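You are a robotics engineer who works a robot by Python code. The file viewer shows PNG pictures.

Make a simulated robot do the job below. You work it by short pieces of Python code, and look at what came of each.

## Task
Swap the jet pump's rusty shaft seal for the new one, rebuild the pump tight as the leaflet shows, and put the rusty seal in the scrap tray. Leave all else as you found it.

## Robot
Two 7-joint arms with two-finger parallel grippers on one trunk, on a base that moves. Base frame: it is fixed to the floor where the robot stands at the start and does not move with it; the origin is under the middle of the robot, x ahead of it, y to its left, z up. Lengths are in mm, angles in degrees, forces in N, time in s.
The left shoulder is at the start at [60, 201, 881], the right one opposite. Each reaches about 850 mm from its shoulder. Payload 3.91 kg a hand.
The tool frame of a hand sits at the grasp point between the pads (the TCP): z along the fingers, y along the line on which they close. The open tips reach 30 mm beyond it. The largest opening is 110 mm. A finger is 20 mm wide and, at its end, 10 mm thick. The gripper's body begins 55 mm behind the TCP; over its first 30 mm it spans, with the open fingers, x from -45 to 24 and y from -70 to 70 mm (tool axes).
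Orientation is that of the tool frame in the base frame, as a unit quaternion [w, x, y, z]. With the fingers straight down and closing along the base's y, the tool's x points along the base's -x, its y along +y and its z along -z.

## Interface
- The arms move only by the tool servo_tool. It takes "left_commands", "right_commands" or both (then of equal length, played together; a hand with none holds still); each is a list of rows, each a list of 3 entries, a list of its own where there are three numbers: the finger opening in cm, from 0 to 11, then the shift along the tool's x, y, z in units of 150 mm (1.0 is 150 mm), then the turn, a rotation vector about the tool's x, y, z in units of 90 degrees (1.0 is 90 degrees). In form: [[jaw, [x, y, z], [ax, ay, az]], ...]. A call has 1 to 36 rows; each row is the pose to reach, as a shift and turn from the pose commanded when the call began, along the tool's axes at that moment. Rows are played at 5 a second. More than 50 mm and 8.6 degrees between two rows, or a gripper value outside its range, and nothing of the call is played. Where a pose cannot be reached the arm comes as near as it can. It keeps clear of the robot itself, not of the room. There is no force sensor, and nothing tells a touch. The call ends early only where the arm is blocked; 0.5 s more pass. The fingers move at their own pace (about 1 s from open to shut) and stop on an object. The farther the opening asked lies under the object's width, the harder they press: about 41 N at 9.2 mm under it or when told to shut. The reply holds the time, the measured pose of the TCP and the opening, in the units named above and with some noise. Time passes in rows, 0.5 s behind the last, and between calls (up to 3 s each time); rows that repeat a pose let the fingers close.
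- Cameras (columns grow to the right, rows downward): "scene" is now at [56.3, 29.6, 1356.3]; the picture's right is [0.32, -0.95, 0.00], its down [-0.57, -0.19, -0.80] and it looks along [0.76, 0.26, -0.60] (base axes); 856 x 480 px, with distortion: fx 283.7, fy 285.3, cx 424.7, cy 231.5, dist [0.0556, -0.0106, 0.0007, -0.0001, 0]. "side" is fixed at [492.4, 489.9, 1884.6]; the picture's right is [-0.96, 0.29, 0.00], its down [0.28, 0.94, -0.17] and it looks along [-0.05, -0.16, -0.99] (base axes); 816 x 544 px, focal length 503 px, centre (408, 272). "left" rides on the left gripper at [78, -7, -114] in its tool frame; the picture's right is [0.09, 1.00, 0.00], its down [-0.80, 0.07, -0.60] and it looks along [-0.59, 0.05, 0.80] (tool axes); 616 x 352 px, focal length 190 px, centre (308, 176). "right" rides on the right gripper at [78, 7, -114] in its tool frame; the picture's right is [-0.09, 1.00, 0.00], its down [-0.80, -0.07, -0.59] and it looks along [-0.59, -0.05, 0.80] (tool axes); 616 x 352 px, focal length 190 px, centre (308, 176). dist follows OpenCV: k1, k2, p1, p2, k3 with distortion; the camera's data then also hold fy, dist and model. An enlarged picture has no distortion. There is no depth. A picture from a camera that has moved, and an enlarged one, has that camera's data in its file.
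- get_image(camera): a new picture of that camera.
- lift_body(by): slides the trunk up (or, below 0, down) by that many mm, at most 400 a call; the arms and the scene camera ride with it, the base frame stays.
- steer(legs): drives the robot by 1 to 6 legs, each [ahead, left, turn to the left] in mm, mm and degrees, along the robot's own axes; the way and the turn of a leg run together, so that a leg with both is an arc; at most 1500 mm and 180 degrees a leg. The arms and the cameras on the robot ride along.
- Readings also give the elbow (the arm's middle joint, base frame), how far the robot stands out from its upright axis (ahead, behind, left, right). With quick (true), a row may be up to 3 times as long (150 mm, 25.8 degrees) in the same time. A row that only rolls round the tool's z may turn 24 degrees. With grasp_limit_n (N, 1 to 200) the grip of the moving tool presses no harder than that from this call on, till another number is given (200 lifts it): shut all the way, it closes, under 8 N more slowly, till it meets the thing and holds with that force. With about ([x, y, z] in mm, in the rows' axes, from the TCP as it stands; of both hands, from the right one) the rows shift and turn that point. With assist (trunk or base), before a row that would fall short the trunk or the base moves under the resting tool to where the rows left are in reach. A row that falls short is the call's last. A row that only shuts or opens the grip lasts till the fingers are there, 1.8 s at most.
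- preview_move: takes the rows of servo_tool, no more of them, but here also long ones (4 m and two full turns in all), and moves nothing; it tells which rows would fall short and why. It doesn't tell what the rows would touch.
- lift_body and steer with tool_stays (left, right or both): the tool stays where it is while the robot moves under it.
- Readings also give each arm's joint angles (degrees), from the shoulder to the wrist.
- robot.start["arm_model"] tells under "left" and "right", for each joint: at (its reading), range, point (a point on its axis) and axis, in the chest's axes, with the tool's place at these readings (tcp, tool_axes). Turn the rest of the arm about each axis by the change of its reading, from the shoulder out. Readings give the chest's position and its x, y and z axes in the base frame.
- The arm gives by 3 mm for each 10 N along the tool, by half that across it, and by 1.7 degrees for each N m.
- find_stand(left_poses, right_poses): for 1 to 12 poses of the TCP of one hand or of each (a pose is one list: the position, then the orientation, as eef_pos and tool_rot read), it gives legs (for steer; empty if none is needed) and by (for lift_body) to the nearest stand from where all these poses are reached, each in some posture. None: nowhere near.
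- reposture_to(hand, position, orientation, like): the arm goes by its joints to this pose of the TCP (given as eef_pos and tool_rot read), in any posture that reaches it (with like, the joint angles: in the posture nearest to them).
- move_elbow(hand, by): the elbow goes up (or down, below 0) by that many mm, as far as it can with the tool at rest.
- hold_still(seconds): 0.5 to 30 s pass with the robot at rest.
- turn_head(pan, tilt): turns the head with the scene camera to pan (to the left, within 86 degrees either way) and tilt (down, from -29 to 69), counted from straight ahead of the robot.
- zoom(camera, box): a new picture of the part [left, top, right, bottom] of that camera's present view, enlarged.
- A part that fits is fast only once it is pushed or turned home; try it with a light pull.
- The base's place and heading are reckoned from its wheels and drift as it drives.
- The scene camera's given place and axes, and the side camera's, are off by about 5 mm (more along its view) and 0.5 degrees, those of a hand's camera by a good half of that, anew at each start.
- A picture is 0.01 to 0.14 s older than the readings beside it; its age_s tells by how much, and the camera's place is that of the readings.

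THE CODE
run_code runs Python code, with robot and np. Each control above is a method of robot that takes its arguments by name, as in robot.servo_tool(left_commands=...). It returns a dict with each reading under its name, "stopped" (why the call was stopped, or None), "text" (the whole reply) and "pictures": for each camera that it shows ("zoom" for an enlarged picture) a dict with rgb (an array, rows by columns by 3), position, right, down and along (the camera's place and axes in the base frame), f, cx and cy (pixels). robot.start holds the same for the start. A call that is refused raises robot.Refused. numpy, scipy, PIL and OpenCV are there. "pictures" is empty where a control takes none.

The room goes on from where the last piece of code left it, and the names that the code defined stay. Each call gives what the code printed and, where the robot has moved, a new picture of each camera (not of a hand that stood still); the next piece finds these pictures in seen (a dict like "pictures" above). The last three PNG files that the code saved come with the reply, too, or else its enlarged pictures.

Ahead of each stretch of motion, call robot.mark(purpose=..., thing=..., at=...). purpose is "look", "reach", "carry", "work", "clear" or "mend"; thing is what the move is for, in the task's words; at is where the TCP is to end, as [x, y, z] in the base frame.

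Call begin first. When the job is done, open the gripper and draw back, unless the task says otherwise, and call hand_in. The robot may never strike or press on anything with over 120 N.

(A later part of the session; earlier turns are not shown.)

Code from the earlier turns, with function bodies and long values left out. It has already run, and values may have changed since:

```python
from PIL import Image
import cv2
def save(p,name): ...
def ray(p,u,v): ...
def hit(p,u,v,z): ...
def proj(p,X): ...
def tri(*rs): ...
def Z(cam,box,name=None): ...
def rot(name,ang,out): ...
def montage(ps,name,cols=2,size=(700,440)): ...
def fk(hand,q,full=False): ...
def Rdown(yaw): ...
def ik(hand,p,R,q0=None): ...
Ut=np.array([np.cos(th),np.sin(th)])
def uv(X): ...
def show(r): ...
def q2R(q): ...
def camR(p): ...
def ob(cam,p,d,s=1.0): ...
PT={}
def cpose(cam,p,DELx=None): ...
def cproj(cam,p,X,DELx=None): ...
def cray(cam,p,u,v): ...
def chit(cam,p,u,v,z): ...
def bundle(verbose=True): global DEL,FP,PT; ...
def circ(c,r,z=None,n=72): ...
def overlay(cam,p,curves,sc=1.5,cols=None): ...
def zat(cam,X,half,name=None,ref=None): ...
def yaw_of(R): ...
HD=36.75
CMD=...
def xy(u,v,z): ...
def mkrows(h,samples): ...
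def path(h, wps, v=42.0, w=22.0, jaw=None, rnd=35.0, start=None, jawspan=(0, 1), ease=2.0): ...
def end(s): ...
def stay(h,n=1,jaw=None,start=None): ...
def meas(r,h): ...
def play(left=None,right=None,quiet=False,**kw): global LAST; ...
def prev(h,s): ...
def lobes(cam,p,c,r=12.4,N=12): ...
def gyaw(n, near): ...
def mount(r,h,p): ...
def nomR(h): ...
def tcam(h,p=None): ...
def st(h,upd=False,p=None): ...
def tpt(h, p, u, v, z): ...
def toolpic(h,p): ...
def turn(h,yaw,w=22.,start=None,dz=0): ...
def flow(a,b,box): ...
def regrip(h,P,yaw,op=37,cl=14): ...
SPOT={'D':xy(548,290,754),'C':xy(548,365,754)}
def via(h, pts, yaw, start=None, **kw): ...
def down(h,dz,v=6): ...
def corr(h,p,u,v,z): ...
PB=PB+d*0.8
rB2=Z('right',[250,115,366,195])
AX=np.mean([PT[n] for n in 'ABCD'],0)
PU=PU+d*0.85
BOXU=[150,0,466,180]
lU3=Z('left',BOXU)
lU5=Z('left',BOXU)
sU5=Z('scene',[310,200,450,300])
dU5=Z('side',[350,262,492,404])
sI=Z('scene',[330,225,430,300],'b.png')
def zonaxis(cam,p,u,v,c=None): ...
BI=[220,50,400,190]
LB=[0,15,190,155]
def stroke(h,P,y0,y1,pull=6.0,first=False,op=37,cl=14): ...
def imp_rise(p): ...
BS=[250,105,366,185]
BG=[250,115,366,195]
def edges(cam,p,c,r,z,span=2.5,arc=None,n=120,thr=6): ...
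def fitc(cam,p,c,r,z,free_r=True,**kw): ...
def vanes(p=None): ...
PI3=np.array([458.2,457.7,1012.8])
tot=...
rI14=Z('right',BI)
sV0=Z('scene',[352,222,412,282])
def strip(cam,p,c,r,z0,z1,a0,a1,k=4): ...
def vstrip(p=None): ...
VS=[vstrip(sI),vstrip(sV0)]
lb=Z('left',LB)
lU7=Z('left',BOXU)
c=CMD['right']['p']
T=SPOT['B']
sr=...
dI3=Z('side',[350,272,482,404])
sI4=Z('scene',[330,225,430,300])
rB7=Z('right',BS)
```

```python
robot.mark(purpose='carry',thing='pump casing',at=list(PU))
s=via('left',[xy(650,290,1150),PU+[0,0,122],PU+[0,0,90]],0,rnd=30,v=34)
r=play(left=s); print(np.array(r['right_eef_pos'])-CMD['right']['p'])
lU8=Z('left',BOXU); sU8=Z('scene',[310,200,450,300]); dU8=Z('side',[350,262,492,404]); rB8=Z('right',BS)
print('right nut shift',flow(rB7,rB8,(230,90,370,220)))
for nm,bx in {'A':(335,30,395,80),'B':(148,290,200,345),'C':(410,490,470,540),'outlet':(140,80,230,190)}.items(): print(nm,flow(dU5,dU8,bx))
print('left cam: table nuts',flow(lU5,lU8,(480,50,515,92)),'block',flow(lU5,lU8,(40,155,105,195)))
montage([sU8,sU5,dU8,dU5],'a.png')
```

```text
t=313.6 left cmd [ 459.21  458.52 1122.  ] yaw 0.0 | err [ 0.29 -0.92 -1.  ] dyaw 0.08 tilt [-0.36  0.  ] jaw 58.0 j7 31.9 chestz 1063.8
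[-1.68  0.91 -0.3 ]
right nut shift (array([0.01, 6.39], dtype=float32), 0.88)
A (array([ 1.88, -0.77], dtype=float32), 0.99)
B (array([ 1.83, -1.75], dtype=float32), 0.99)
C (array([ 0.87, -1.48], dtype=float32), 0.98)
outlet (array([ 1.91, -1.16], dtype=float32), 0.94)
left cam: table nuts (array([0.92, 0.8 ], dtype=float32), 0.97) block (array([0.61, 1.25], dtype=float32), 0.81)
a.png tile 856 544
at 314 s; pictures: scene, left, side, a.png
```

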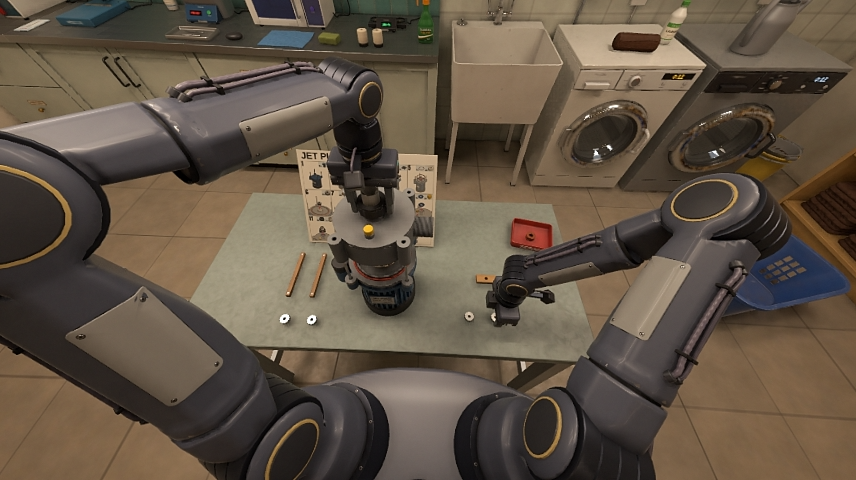

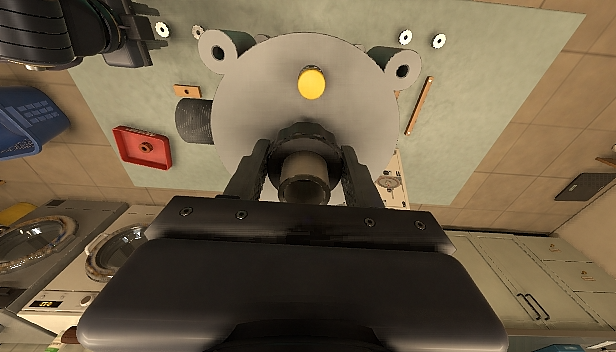

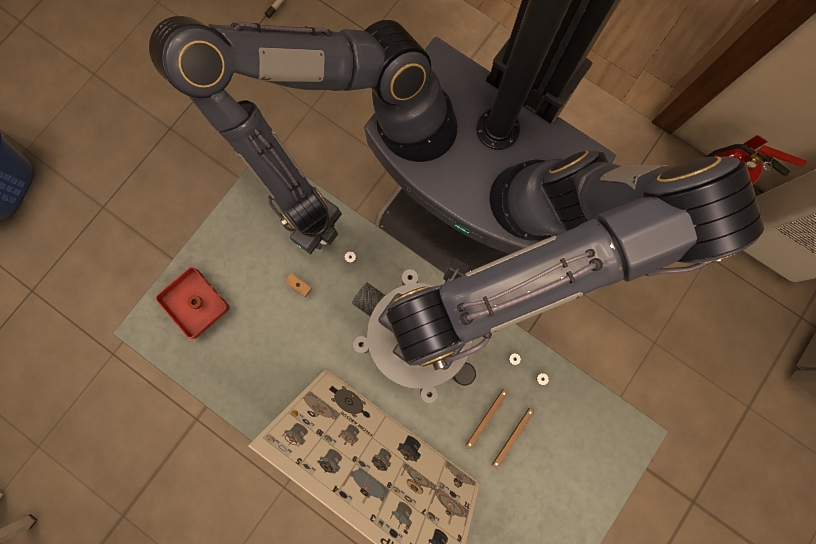

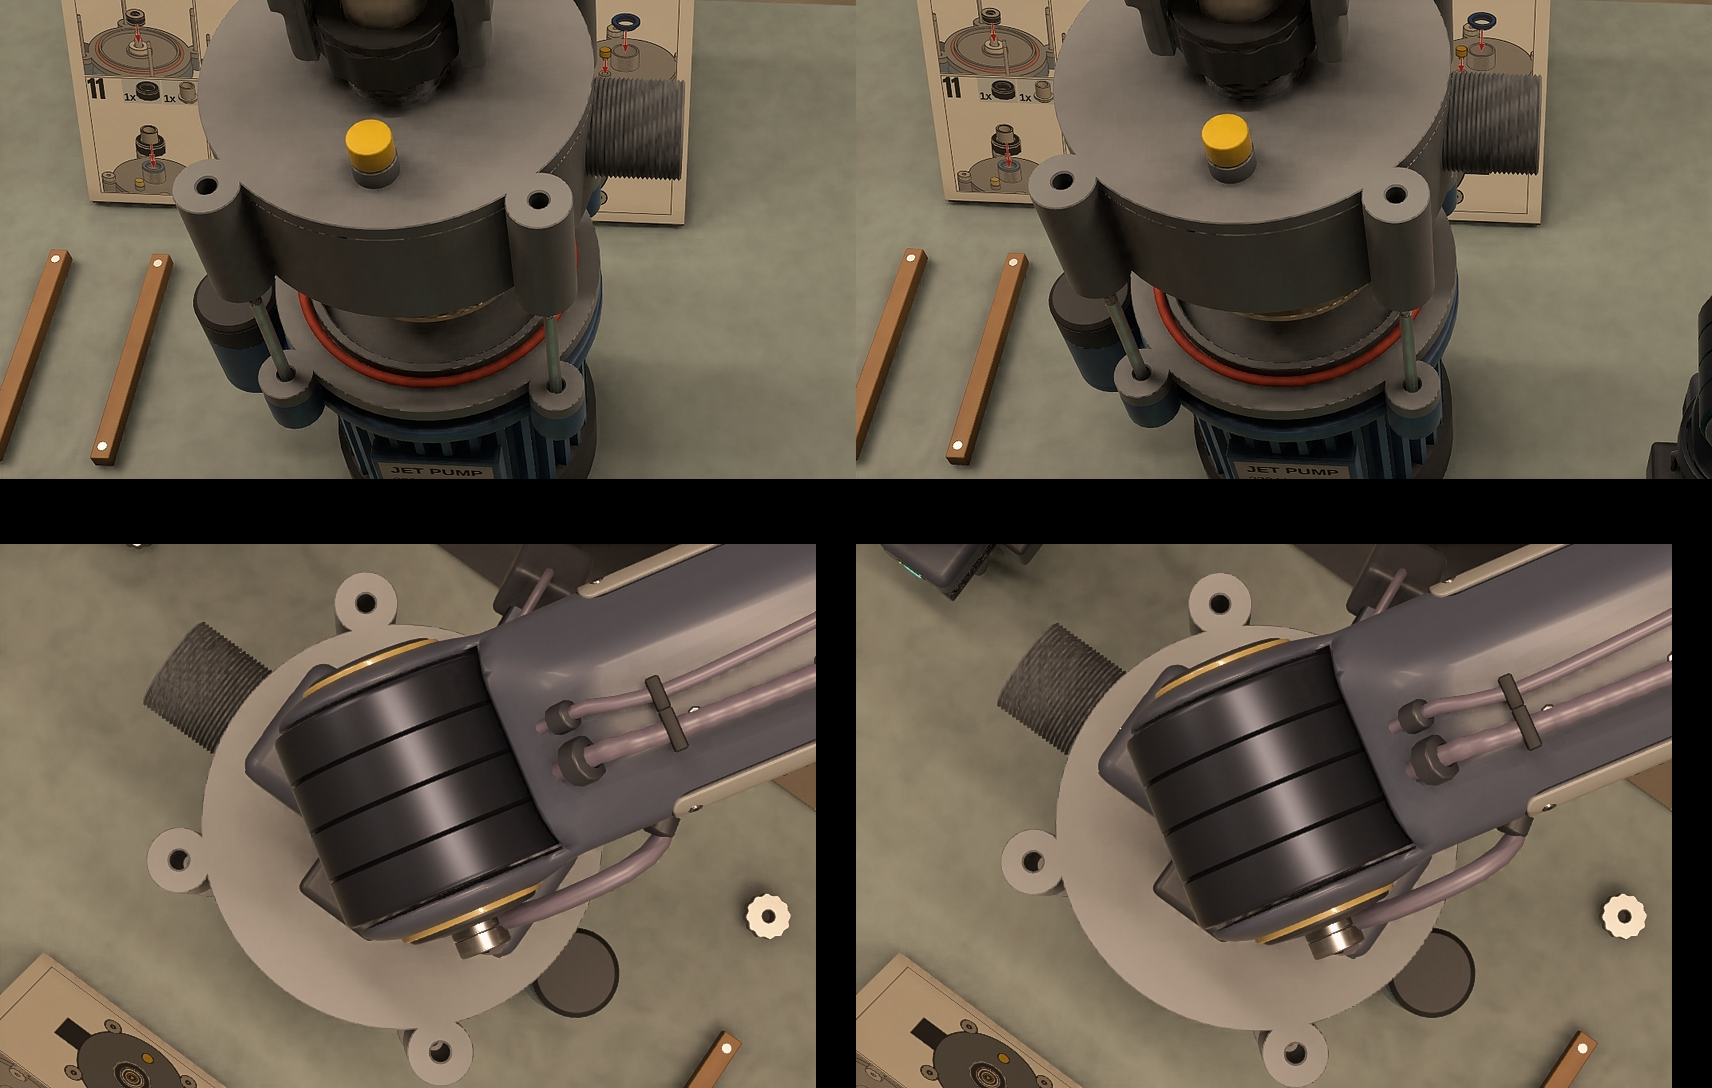

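```python
Hs={}
for n in 'ABC':
    x,ni,nt=fitc('side',dU8,PT[n],13.8,1080.5,span=2.5); x0,_,_=fitc('side',dU5,PT[n],13.8,1083,span=2.5)
    y,_,_=fitc('side',dI3,PT[n],2.1,1002.3,span=1.2)
    print(n,'now',x,ni,nt,'lift',x0,'stud',y); Hs[n]=x[:2]-y[:2]
print(Hs)
```

```text
A now [-0.42 -0.1  -0.84] 95 97 lift [ 0.57  0.29 -0.83] stud [ 0.11 -0.24 -0.08]
B now [-0.64 -0.5  -0.89] 96 98 lift [ 0.02  0.11 -0.88] stud [ 0.1  -0.26 -0.13]
C now [ 0.09 -0.55 -0.91] 71 72 lift [ 0.66 -0.34 -0.91] stud [ 0.26 -0.08 -0.11]
{'A': array([-0.53,  0.14]), 'B': array([-0.74, -0.24]), 'C': array([-0.17, -0.47])}
at 314 s; pictures: none, as the robot has not moved
```

```python
PU2=PU+[0.45,0.2,0]
robot.mark(purpose='work',thing='pump casing',at=list(PU2))
z0=LAST['left_eef_pos'][2]
r=play(left=path('left',[(PU2+[0,0,86],0),(PU2+[0,0,72],0)],v=4,ease=1,rnd=1)); went=z0-r['left_eef_pos'][2]; print('went',went,'of 18')
if went>15.5:
    z0=r['left_eef_pos'][2]
    s=path('left',[(PU2+[0,0,14],0)],v=12,ease=1.5); s+=path('left',[(PU2-[0,0,3],0)],v=4.5,ease=1,start=end(s))
    r=play(left=s); print('went',z0-r['left_eef_pos'][2],'of 75')
lU9=Z('left',BOXU); sU9=Z('scene',[320,225,440,305])
montage([overlay('left',lU9,[],1.35),overlay('left',lU3,[],1.35),sU9],'a.png')
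```

```text
t=315.2 left cmd [ 459.66  458.72 1104.  ] yaw 0.0 | err [-0.96  1.38  1.  ] dyaw 0.08 tilt [-0.36  0.  ] jaw 58.0 j7 32.2 chestz 1063.8
went 16.0 of 18
t=317.7 left cmd [ 459.66  458.72 1029.  ] yaw 0.0 | err [-0.06 -0.22  4.3 ] dyaw 0.08 tilt [-0.22 -0.07] jaw 58.0 j7 33.4 chestz 1063.9
went 71.70000000000005 of 75
a.png tile 856 479
at 318 s; pictures: scene, left, side, a.png
```

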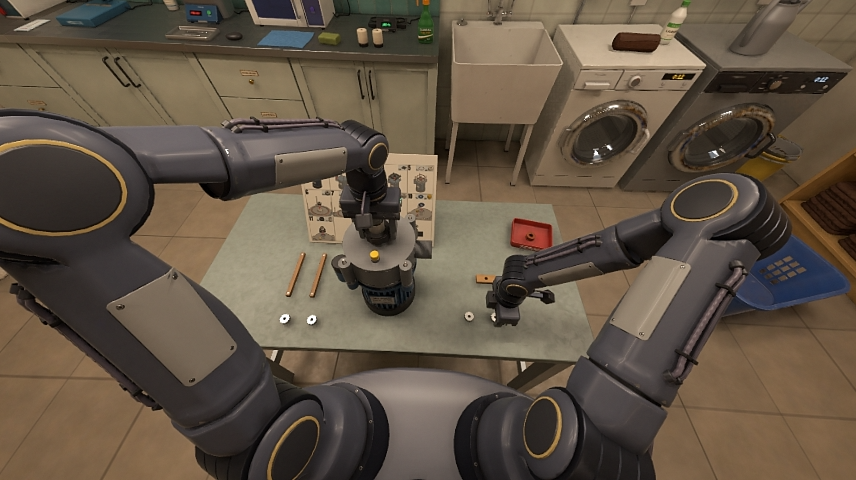

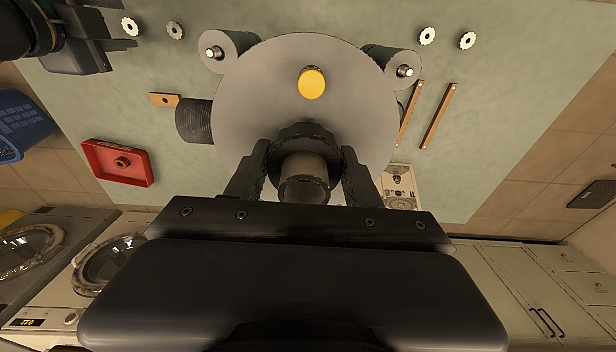

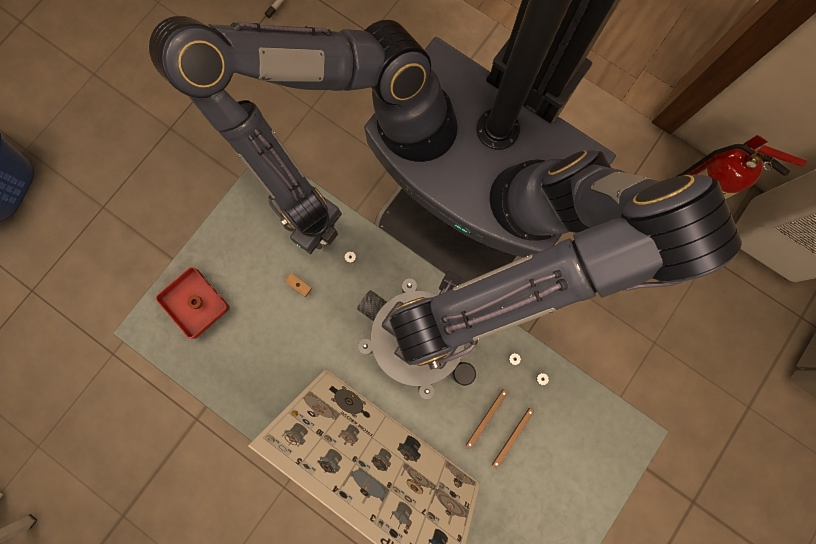

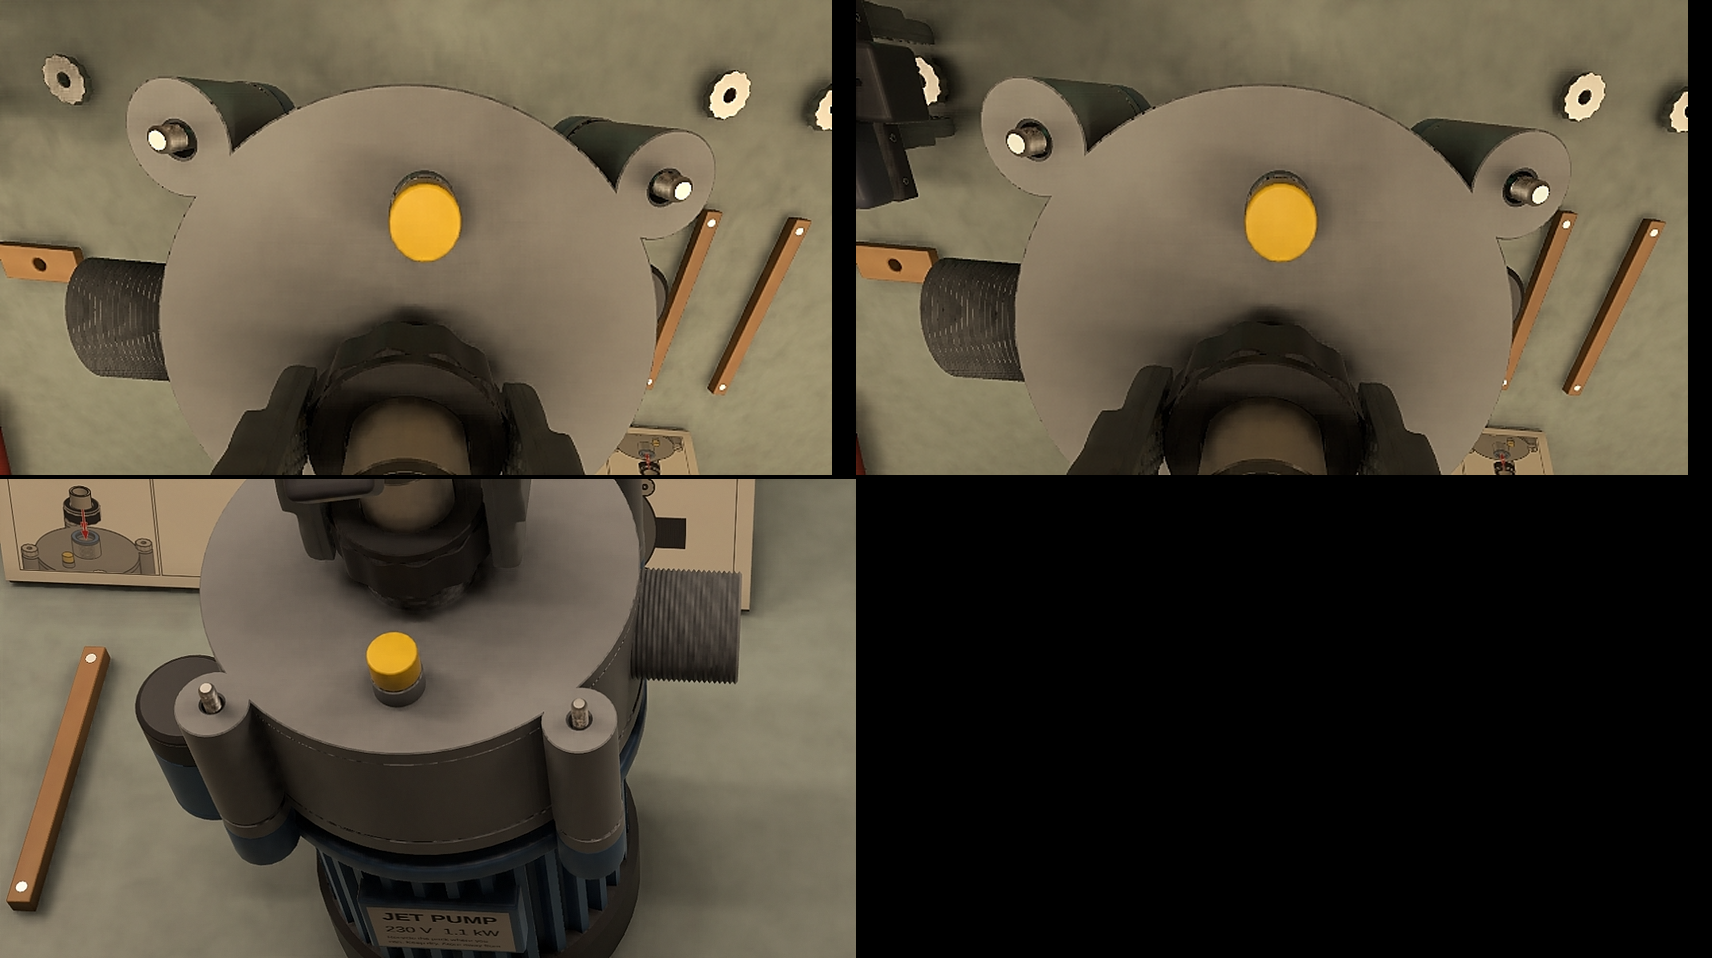

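```python
rB8=Z('right',BS); hz=CMD['right']['p'][2]
sh,_=flow(rB7,rB8,(230,90,370,220)); print(sh)
d=corr('right',rB8,389.5/1.3+sh[0],(749.5-544)/1.3+sh[1],41.7)
PBt=SPOT['B']+d
robot.mark(purpose='clear',thing='pump casing',at=list(PU+[0,0,86]))
PU3=PU2+np.r_[-0.7*Ut,0]
r=play(left=[(PU3,0,0),(PU3,0,0),(PU3,0,82)]); 
lU10=Z('left',BOXU)
sl=via('left',[PU3+[0,0,88],xy(580,290,1118),SPOT['D']+[0,0,80],SPOT['D']+[0,0,20]],0,rnd=55,jaw=38,jawspan=(0.45,0.46))
sr=path('right',[(PBt,90)],v=8,ease=1); sr=stay('right',len(sl)-len(sr))+sr
robot.mark(purpose='reach',thing='thumb nuts',at=list(PBt))
r=play(left=sl,right=sr); rB9=Z('right',BG); lT5=Z('left',BS)
dC=Z('side',[350,272,482,404])
montage([overlay('right',toolpic('right',rB9),[circ([0,0,21.7],13),np.array([0,0,21.7])],1.3),overlay('left',toolpic('left',lT5),[circ([0,0,42.3],13),np.array([0,0,42.3])],1.3),dC],'a.png')
```

```text
[-0.4   6.36]
tool [ 0.32 -2.41 41.7 ] base [2.13 1.18 0.  ]
t=318.8 left cmd [ 459.11  458.29 1032.  ] yaw 0.0 | err [-2.31 -0.79  1.6 ] dyaw 0.08 tilt [-0.33 -0.11] jaw 82.1 j7 33.6 chestz 1063.9
t=323.3 left cmd [258.22 563.67 775.  ] yaw 0.0 | err [-2.32 -0.87 -0.6 ] dyaw -0.03 tilt [-0.18  0.18] jaw 37.6 j7 7.1 chestz 1063.8
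t=323.3 right cmd [591.31 169.67 754.8 ] yaw 90.0 | err [-0.41  1.03 -0.8 ] dyaw -0.09 tilt [-0.21 -0.15] jaw 38.4 j7 -13.6 chestz 1063.8
a.png tile 816 544
at 323 s; pictures: scene, right, left, side, a.png
```

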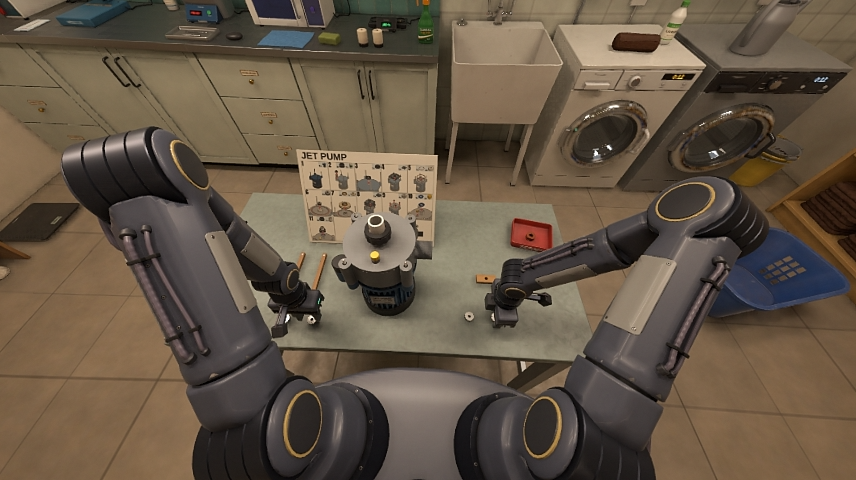

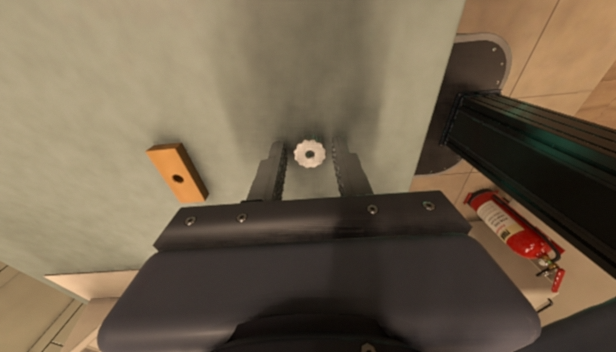

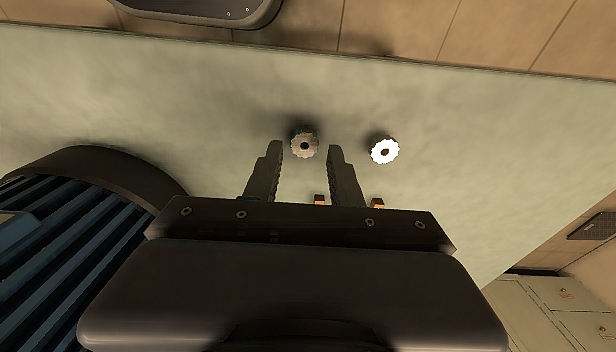

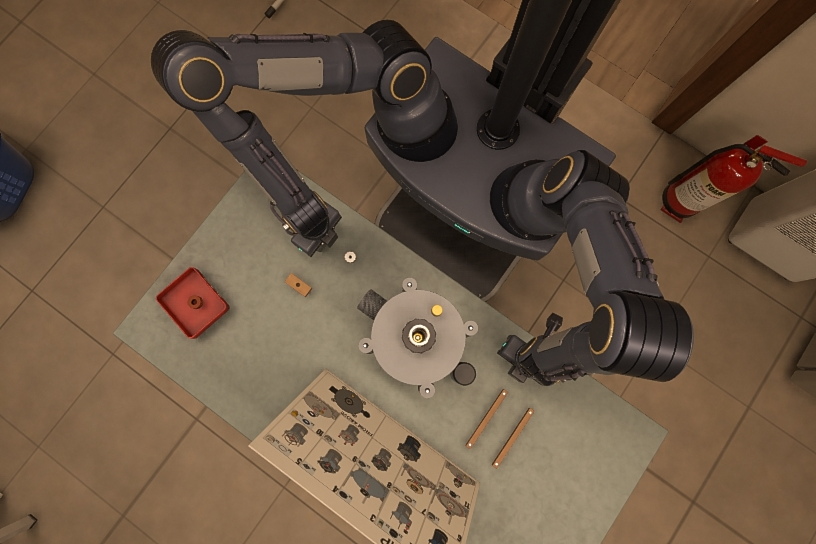

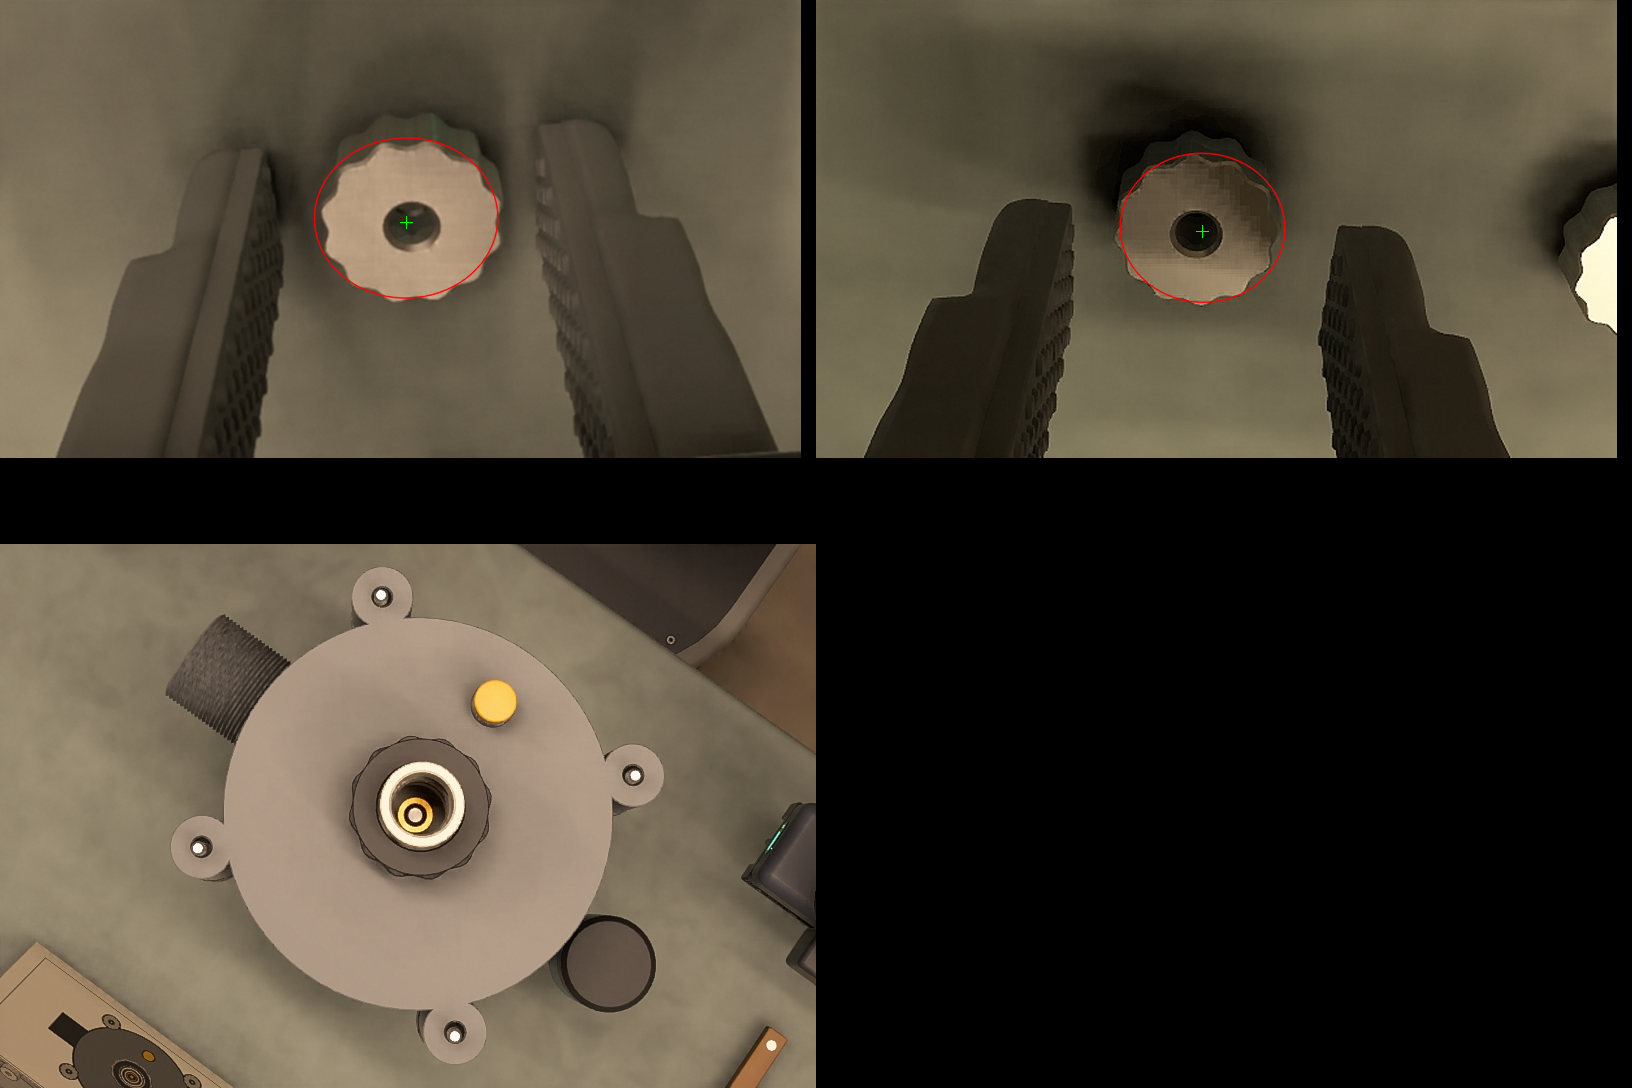

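```python
r=play(right=stay('right',1,jaw=14)); rB10=Z('right',BG)
PB2=PB+[0,0.6,0]
robot.mark(purpose='carry',thing='far right thumb nut',at=list(PB2+[0,0,3]))
c=CMD['right']['p']
s=path('right',[(c+[0,0,140],115),(xy(630,-170,1100),170),(PB2+[0,0,78],215),(PB2+[0,0,48],222)],rnd=50); print(len(s))
r=play(right=s); BH=[260,95,360,185]; rB11=Z('right',BH); hz=CMD['right']['p'][2]
def hov(h,p,sc=2):
    hz=CMD[h]['p'][2]
    return overlay(h,toolpic(h,p),[circ([0,0,21.7],13),np.array([0,0,21.7]),circ([0,0,hz-1002.3],2.1),circ([0,0,hz-992],13)],sc)
Image.fromarray(hov('right',rB11)).save('a.png')
```

```text
t=324.3 right cmd [591.31 169.67 754.8 ] yaw 90.0 | err [-0.61 -0.77  0.3 ] dyaw -0.09 tilt [-0.21 -0.15] jaw 25.5 j7 -13.8 chestz 1063.8
18
t=328.9 right cmd [ 550.59  444.84 1074.2 ] yaw 222.0 | err [ 1.01 -0.14 -1.6 ] dyaw -0.03 tilt [-0.19 -0.31] jaw 25.5 j7 -159.4 chestz 1063.8
at 329 s; pictures: scene, right, side, a.png
```

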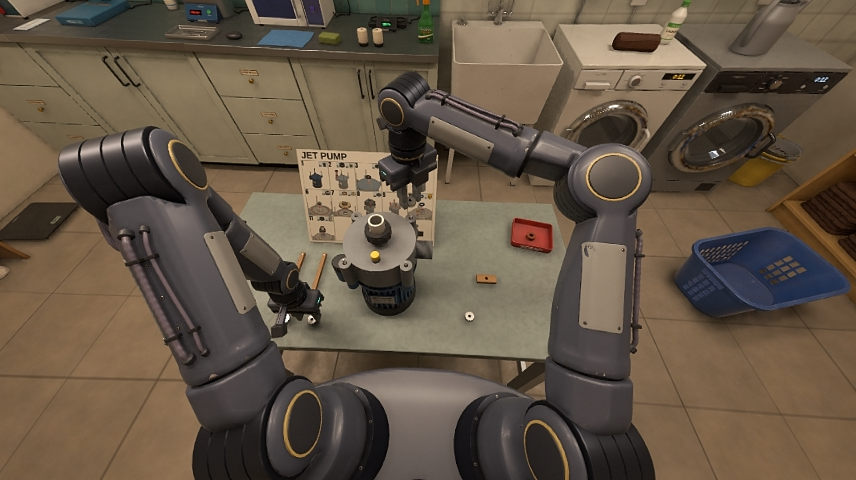

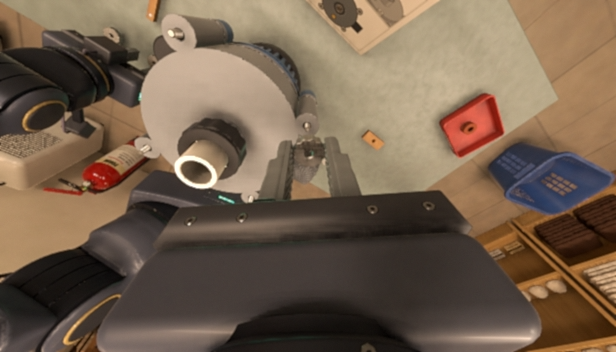

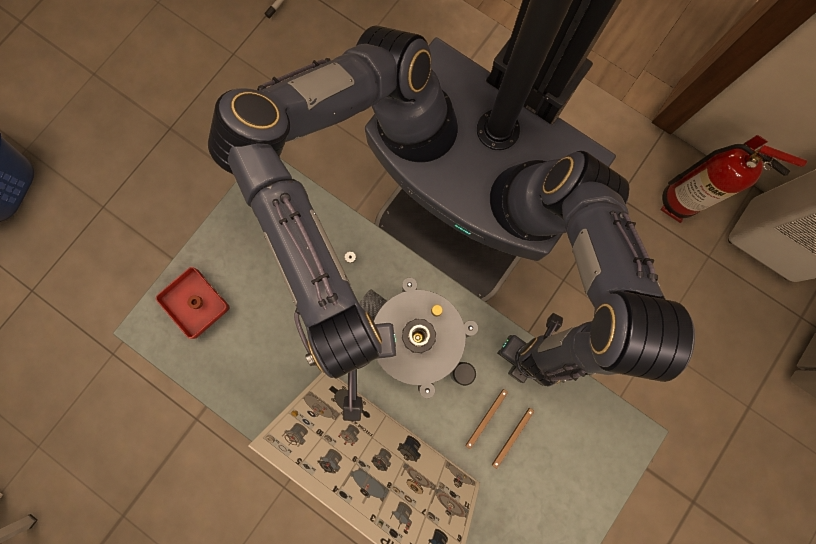

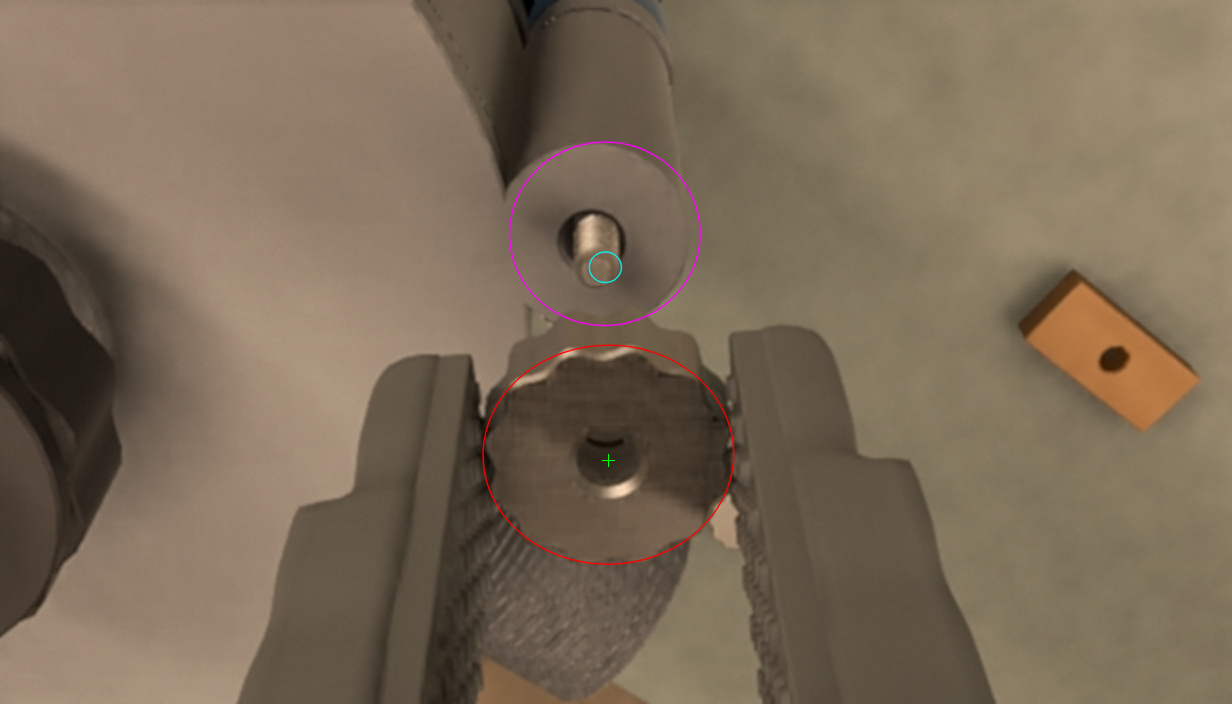

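```python
def align(h,p,stud,nut,sc=2,gain=0.8):
    hz=CMD[h]['p'][2]
    a=tpt(h,p,stud[0]/sc,stud[1]/sc,hz-1002.3); b=tpt(h,p,nut[0]/sc,nut[1]/sc,21.7); t=a-b; t[2]=0
    d=Rdown(HD+CMD[h]['yaw'])@t; print('stud',a,'nut',b,'base',d); return d*gain
def seat(h,P):
    y=CMD[h]['yaw']; s=path(h,[(P+[0,0,14],y)],v=14,ease=1.2)
    play(**{h:s},quiet=True); z0=LAST[h+'_eef_pos'][2]
    r=play(**{h:path(h,[(P+[0,0,0.5],y)],v=3.5,ease=1)}); short=13.5-(z0-r[h+'_eef_pos'][2]); print('short by %.1f (2.5 expected)'%short); return short
PB3=PB2+align('right',rB11,(598,268),(610,462))
robot.mark(purpose='work',thing='far right thumb nut',at=list(PB3))
short=seat('right',PB3); rB12=Z('right',BG)
if short<5:
    stroke('right',PB3,0,-123,pull=-0.7,first=True)
rB13=Z('right',BG); sc=zat('scene',PT['B'],12)
montage([rB12,rB13,rB2,sc],'a.png')
```

```text
stud [-0.15 -0.85 71.9 ] nut [-0.36  0.24 21.7 ] base [-1.03  0.41  0.  ]
t=331.3 right cmd [ 549.76  445.17 1026.7 ] yaw 222.0 | err [ 0.64 -0.77  3.1 ] dyaw -0.03 tilt [ 0.06 -0.25] jaw 25.5 j7 -157.3 chestz 1064.0
short by 4.2 (2.5 expected)
stroke right t=335.1 jaw 25.5->25.5 rise -2.1 z 1027.7 err [0.44 0.23 1.7 ] dyaw 0.38 j7 161.1
a.png tile 856 479
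at 335 s; pictures: scene, right, side, a.png
```

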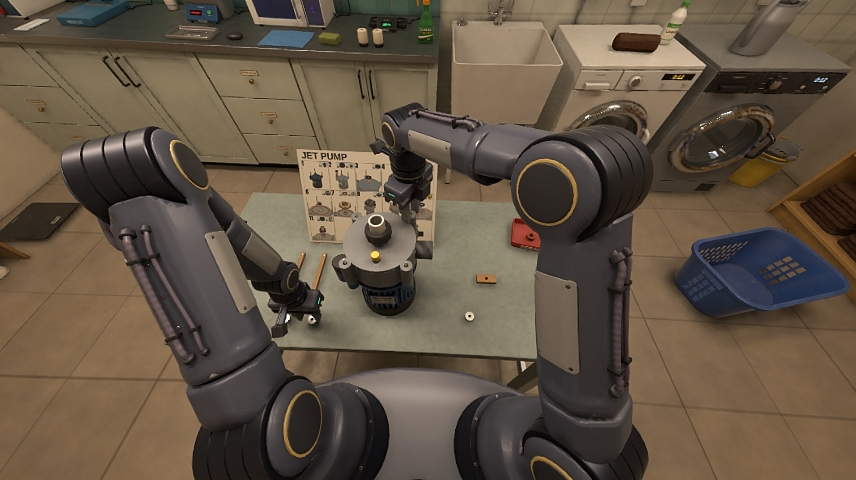

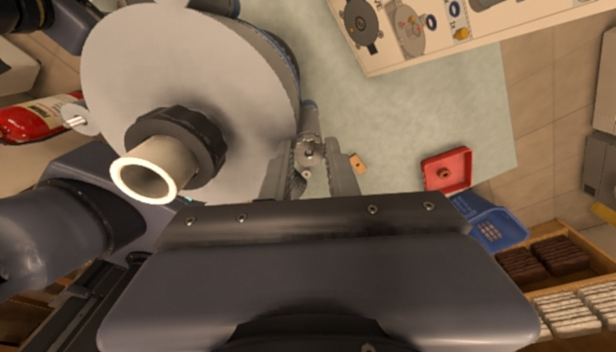

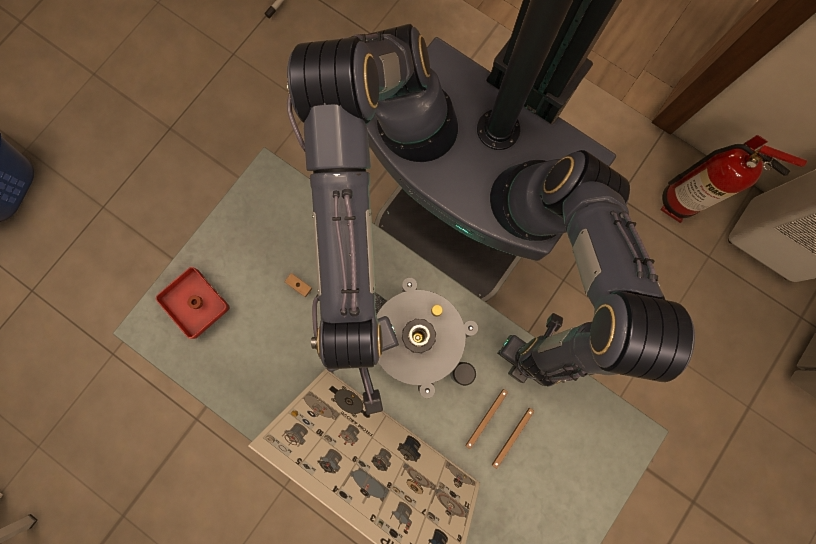

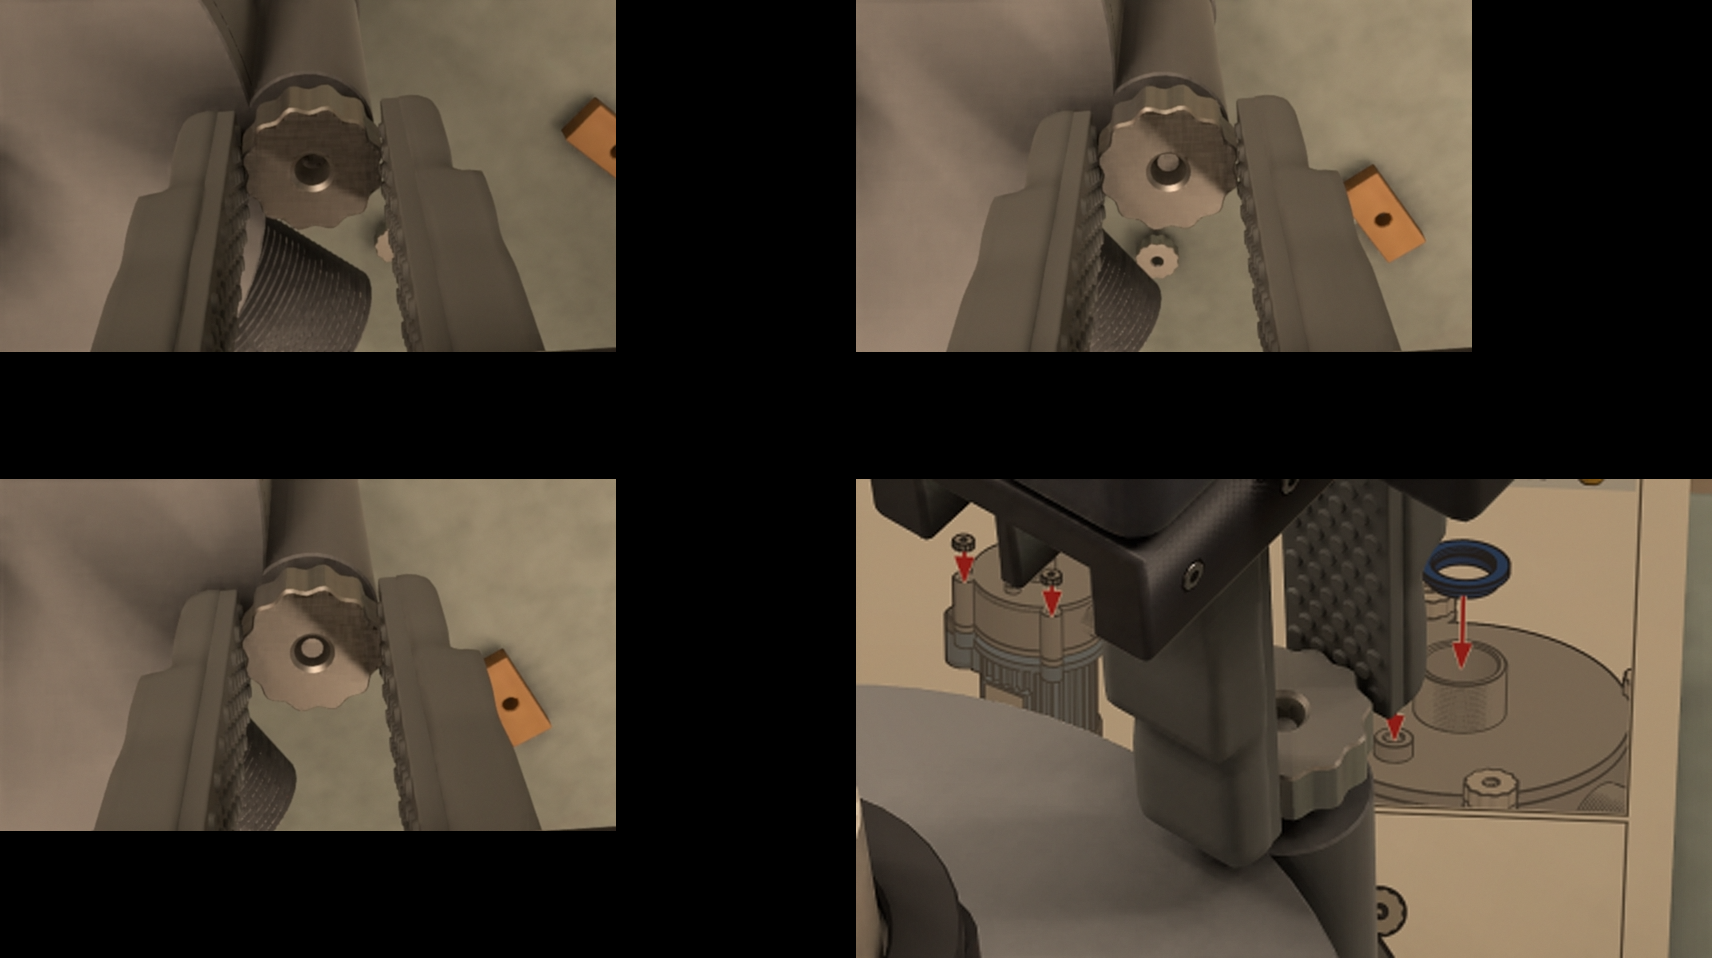

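```python
def lobeov(h,p,yaw,cen=None,sc=1.0):
    # marks where the lobes stand when the nut has its first (tight) phase
    R=Rdown(HD+yaw); c=np.array([0,0,21.7]) if cen is None else tpt(h,p,*cen,21.7)
    cv=[np.array([c+R.T@np.array([np.cos(a),np.sin(a),0])*rr for rr in (12.6,15.5)]) for a in np.radians(21.8+30*np.arange(12))]
    return overlay(h,toolpic(h,p),cv,sc,[(255,0,0)])
BN=[280,130,336,176]
def tighten(h,P,y0,rem,extra=12):
    ims=[]
    r=play(**{h:regrip(h,P+[0,0,0.1],y0)},quiet=True); ims.append(lobeov(h,Z(h,BN),y0))
    s=turn(h,y0-rem+10,w=16) if rem>20 else []
    s+=turn(h,y0-rem-extra,w=5,start=end(s) if s else None)
    r=play(**{h:s}); ims.append(lobeov(h,Z(h,BN),CMD[h]['yaw'])); return ims
tot=345; PB4=(PB3+PB2)/2
for k in range(2):
    stroke('right',PB4+[0,0,3-tot/360],222,-123,pull=-0.96); tot+=345
ims=[lobeov('right',Z('right',BN),-123)]+tighten('right',PB4,-33,1080-tot)
montage(ims,'a.png',3)
```

```text
stroke right t=343.9 jaw 25.3->23.9 rise -0.5 z 1026.2 err [ 1.03 -0.1  -1.08] dyaw -0.19 j7 161.6
stroke right t=353.3 jaw 25.4->25.3 rise -0.9 z 1025.8 err [ 1.03 -0.5  -0.52] dyaw -0.10 j7 161.8
t=358.3 right cmd [ 550.17  445.   1026.3 ] yaw -90.0 | err [ 1.13 -0.5  -0.4 ] dyaw 0.17 tilt [-0.2  -0.15] jaw 25.3 j7 132.0 chestz 1064.9
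a.png tile 616 352
at 358 s; pictures: scene, right, side, a.png
```

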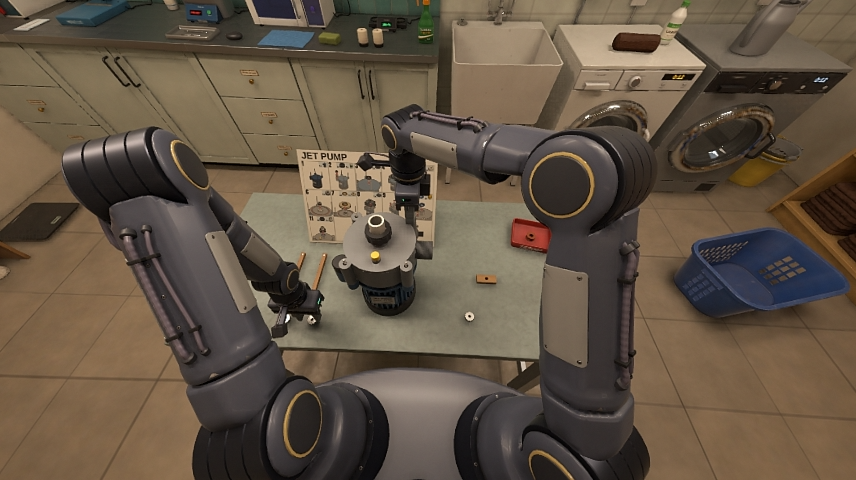

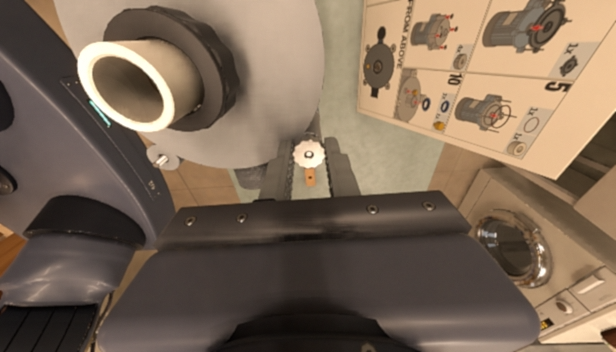

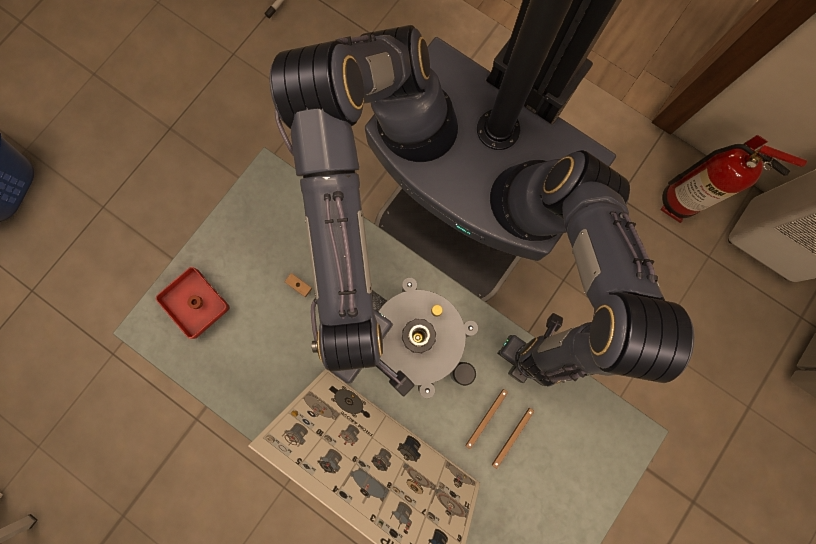

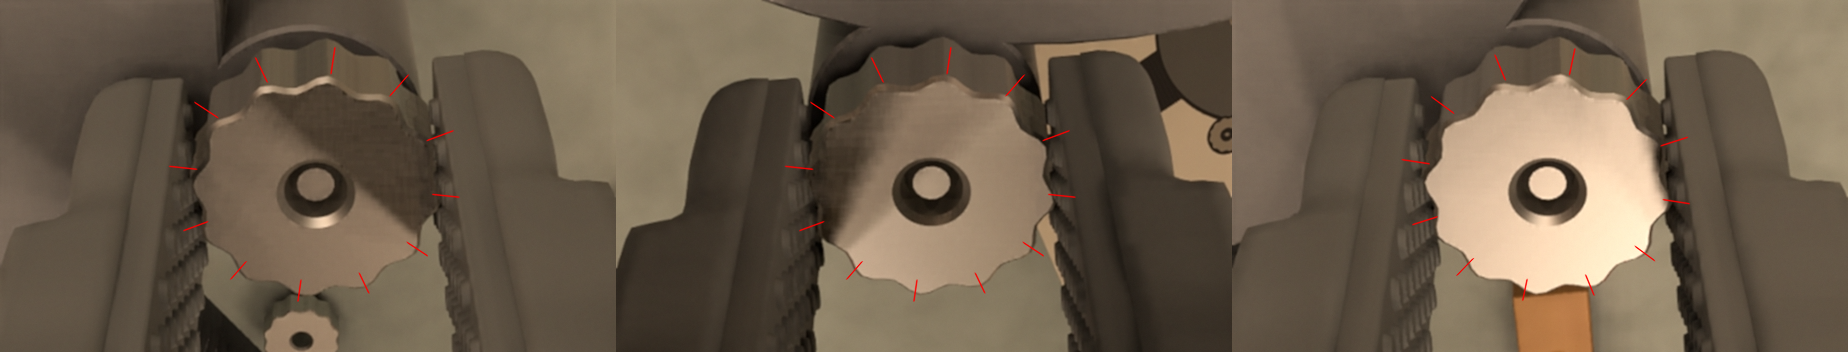

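```python
r=play(right=turn('right',-134,w=7)); ims=[ims[-1],lobeov('right',Z('right',BN),-134)]
montage(ims,'a.png',2)
```

```text
t=360.1 right cmd [ 550.17  445.   1026.3 ] yaw -134.0 | err [ 1.13 -0.6  -0.4 ] dyaw 0.44 tilt [-0.25 -0.07] jaw 25.3 j7 169.7 chestz 1064.0
a.png tile 616 352
at 360 s; pictures: scene, right, side, a.png
```

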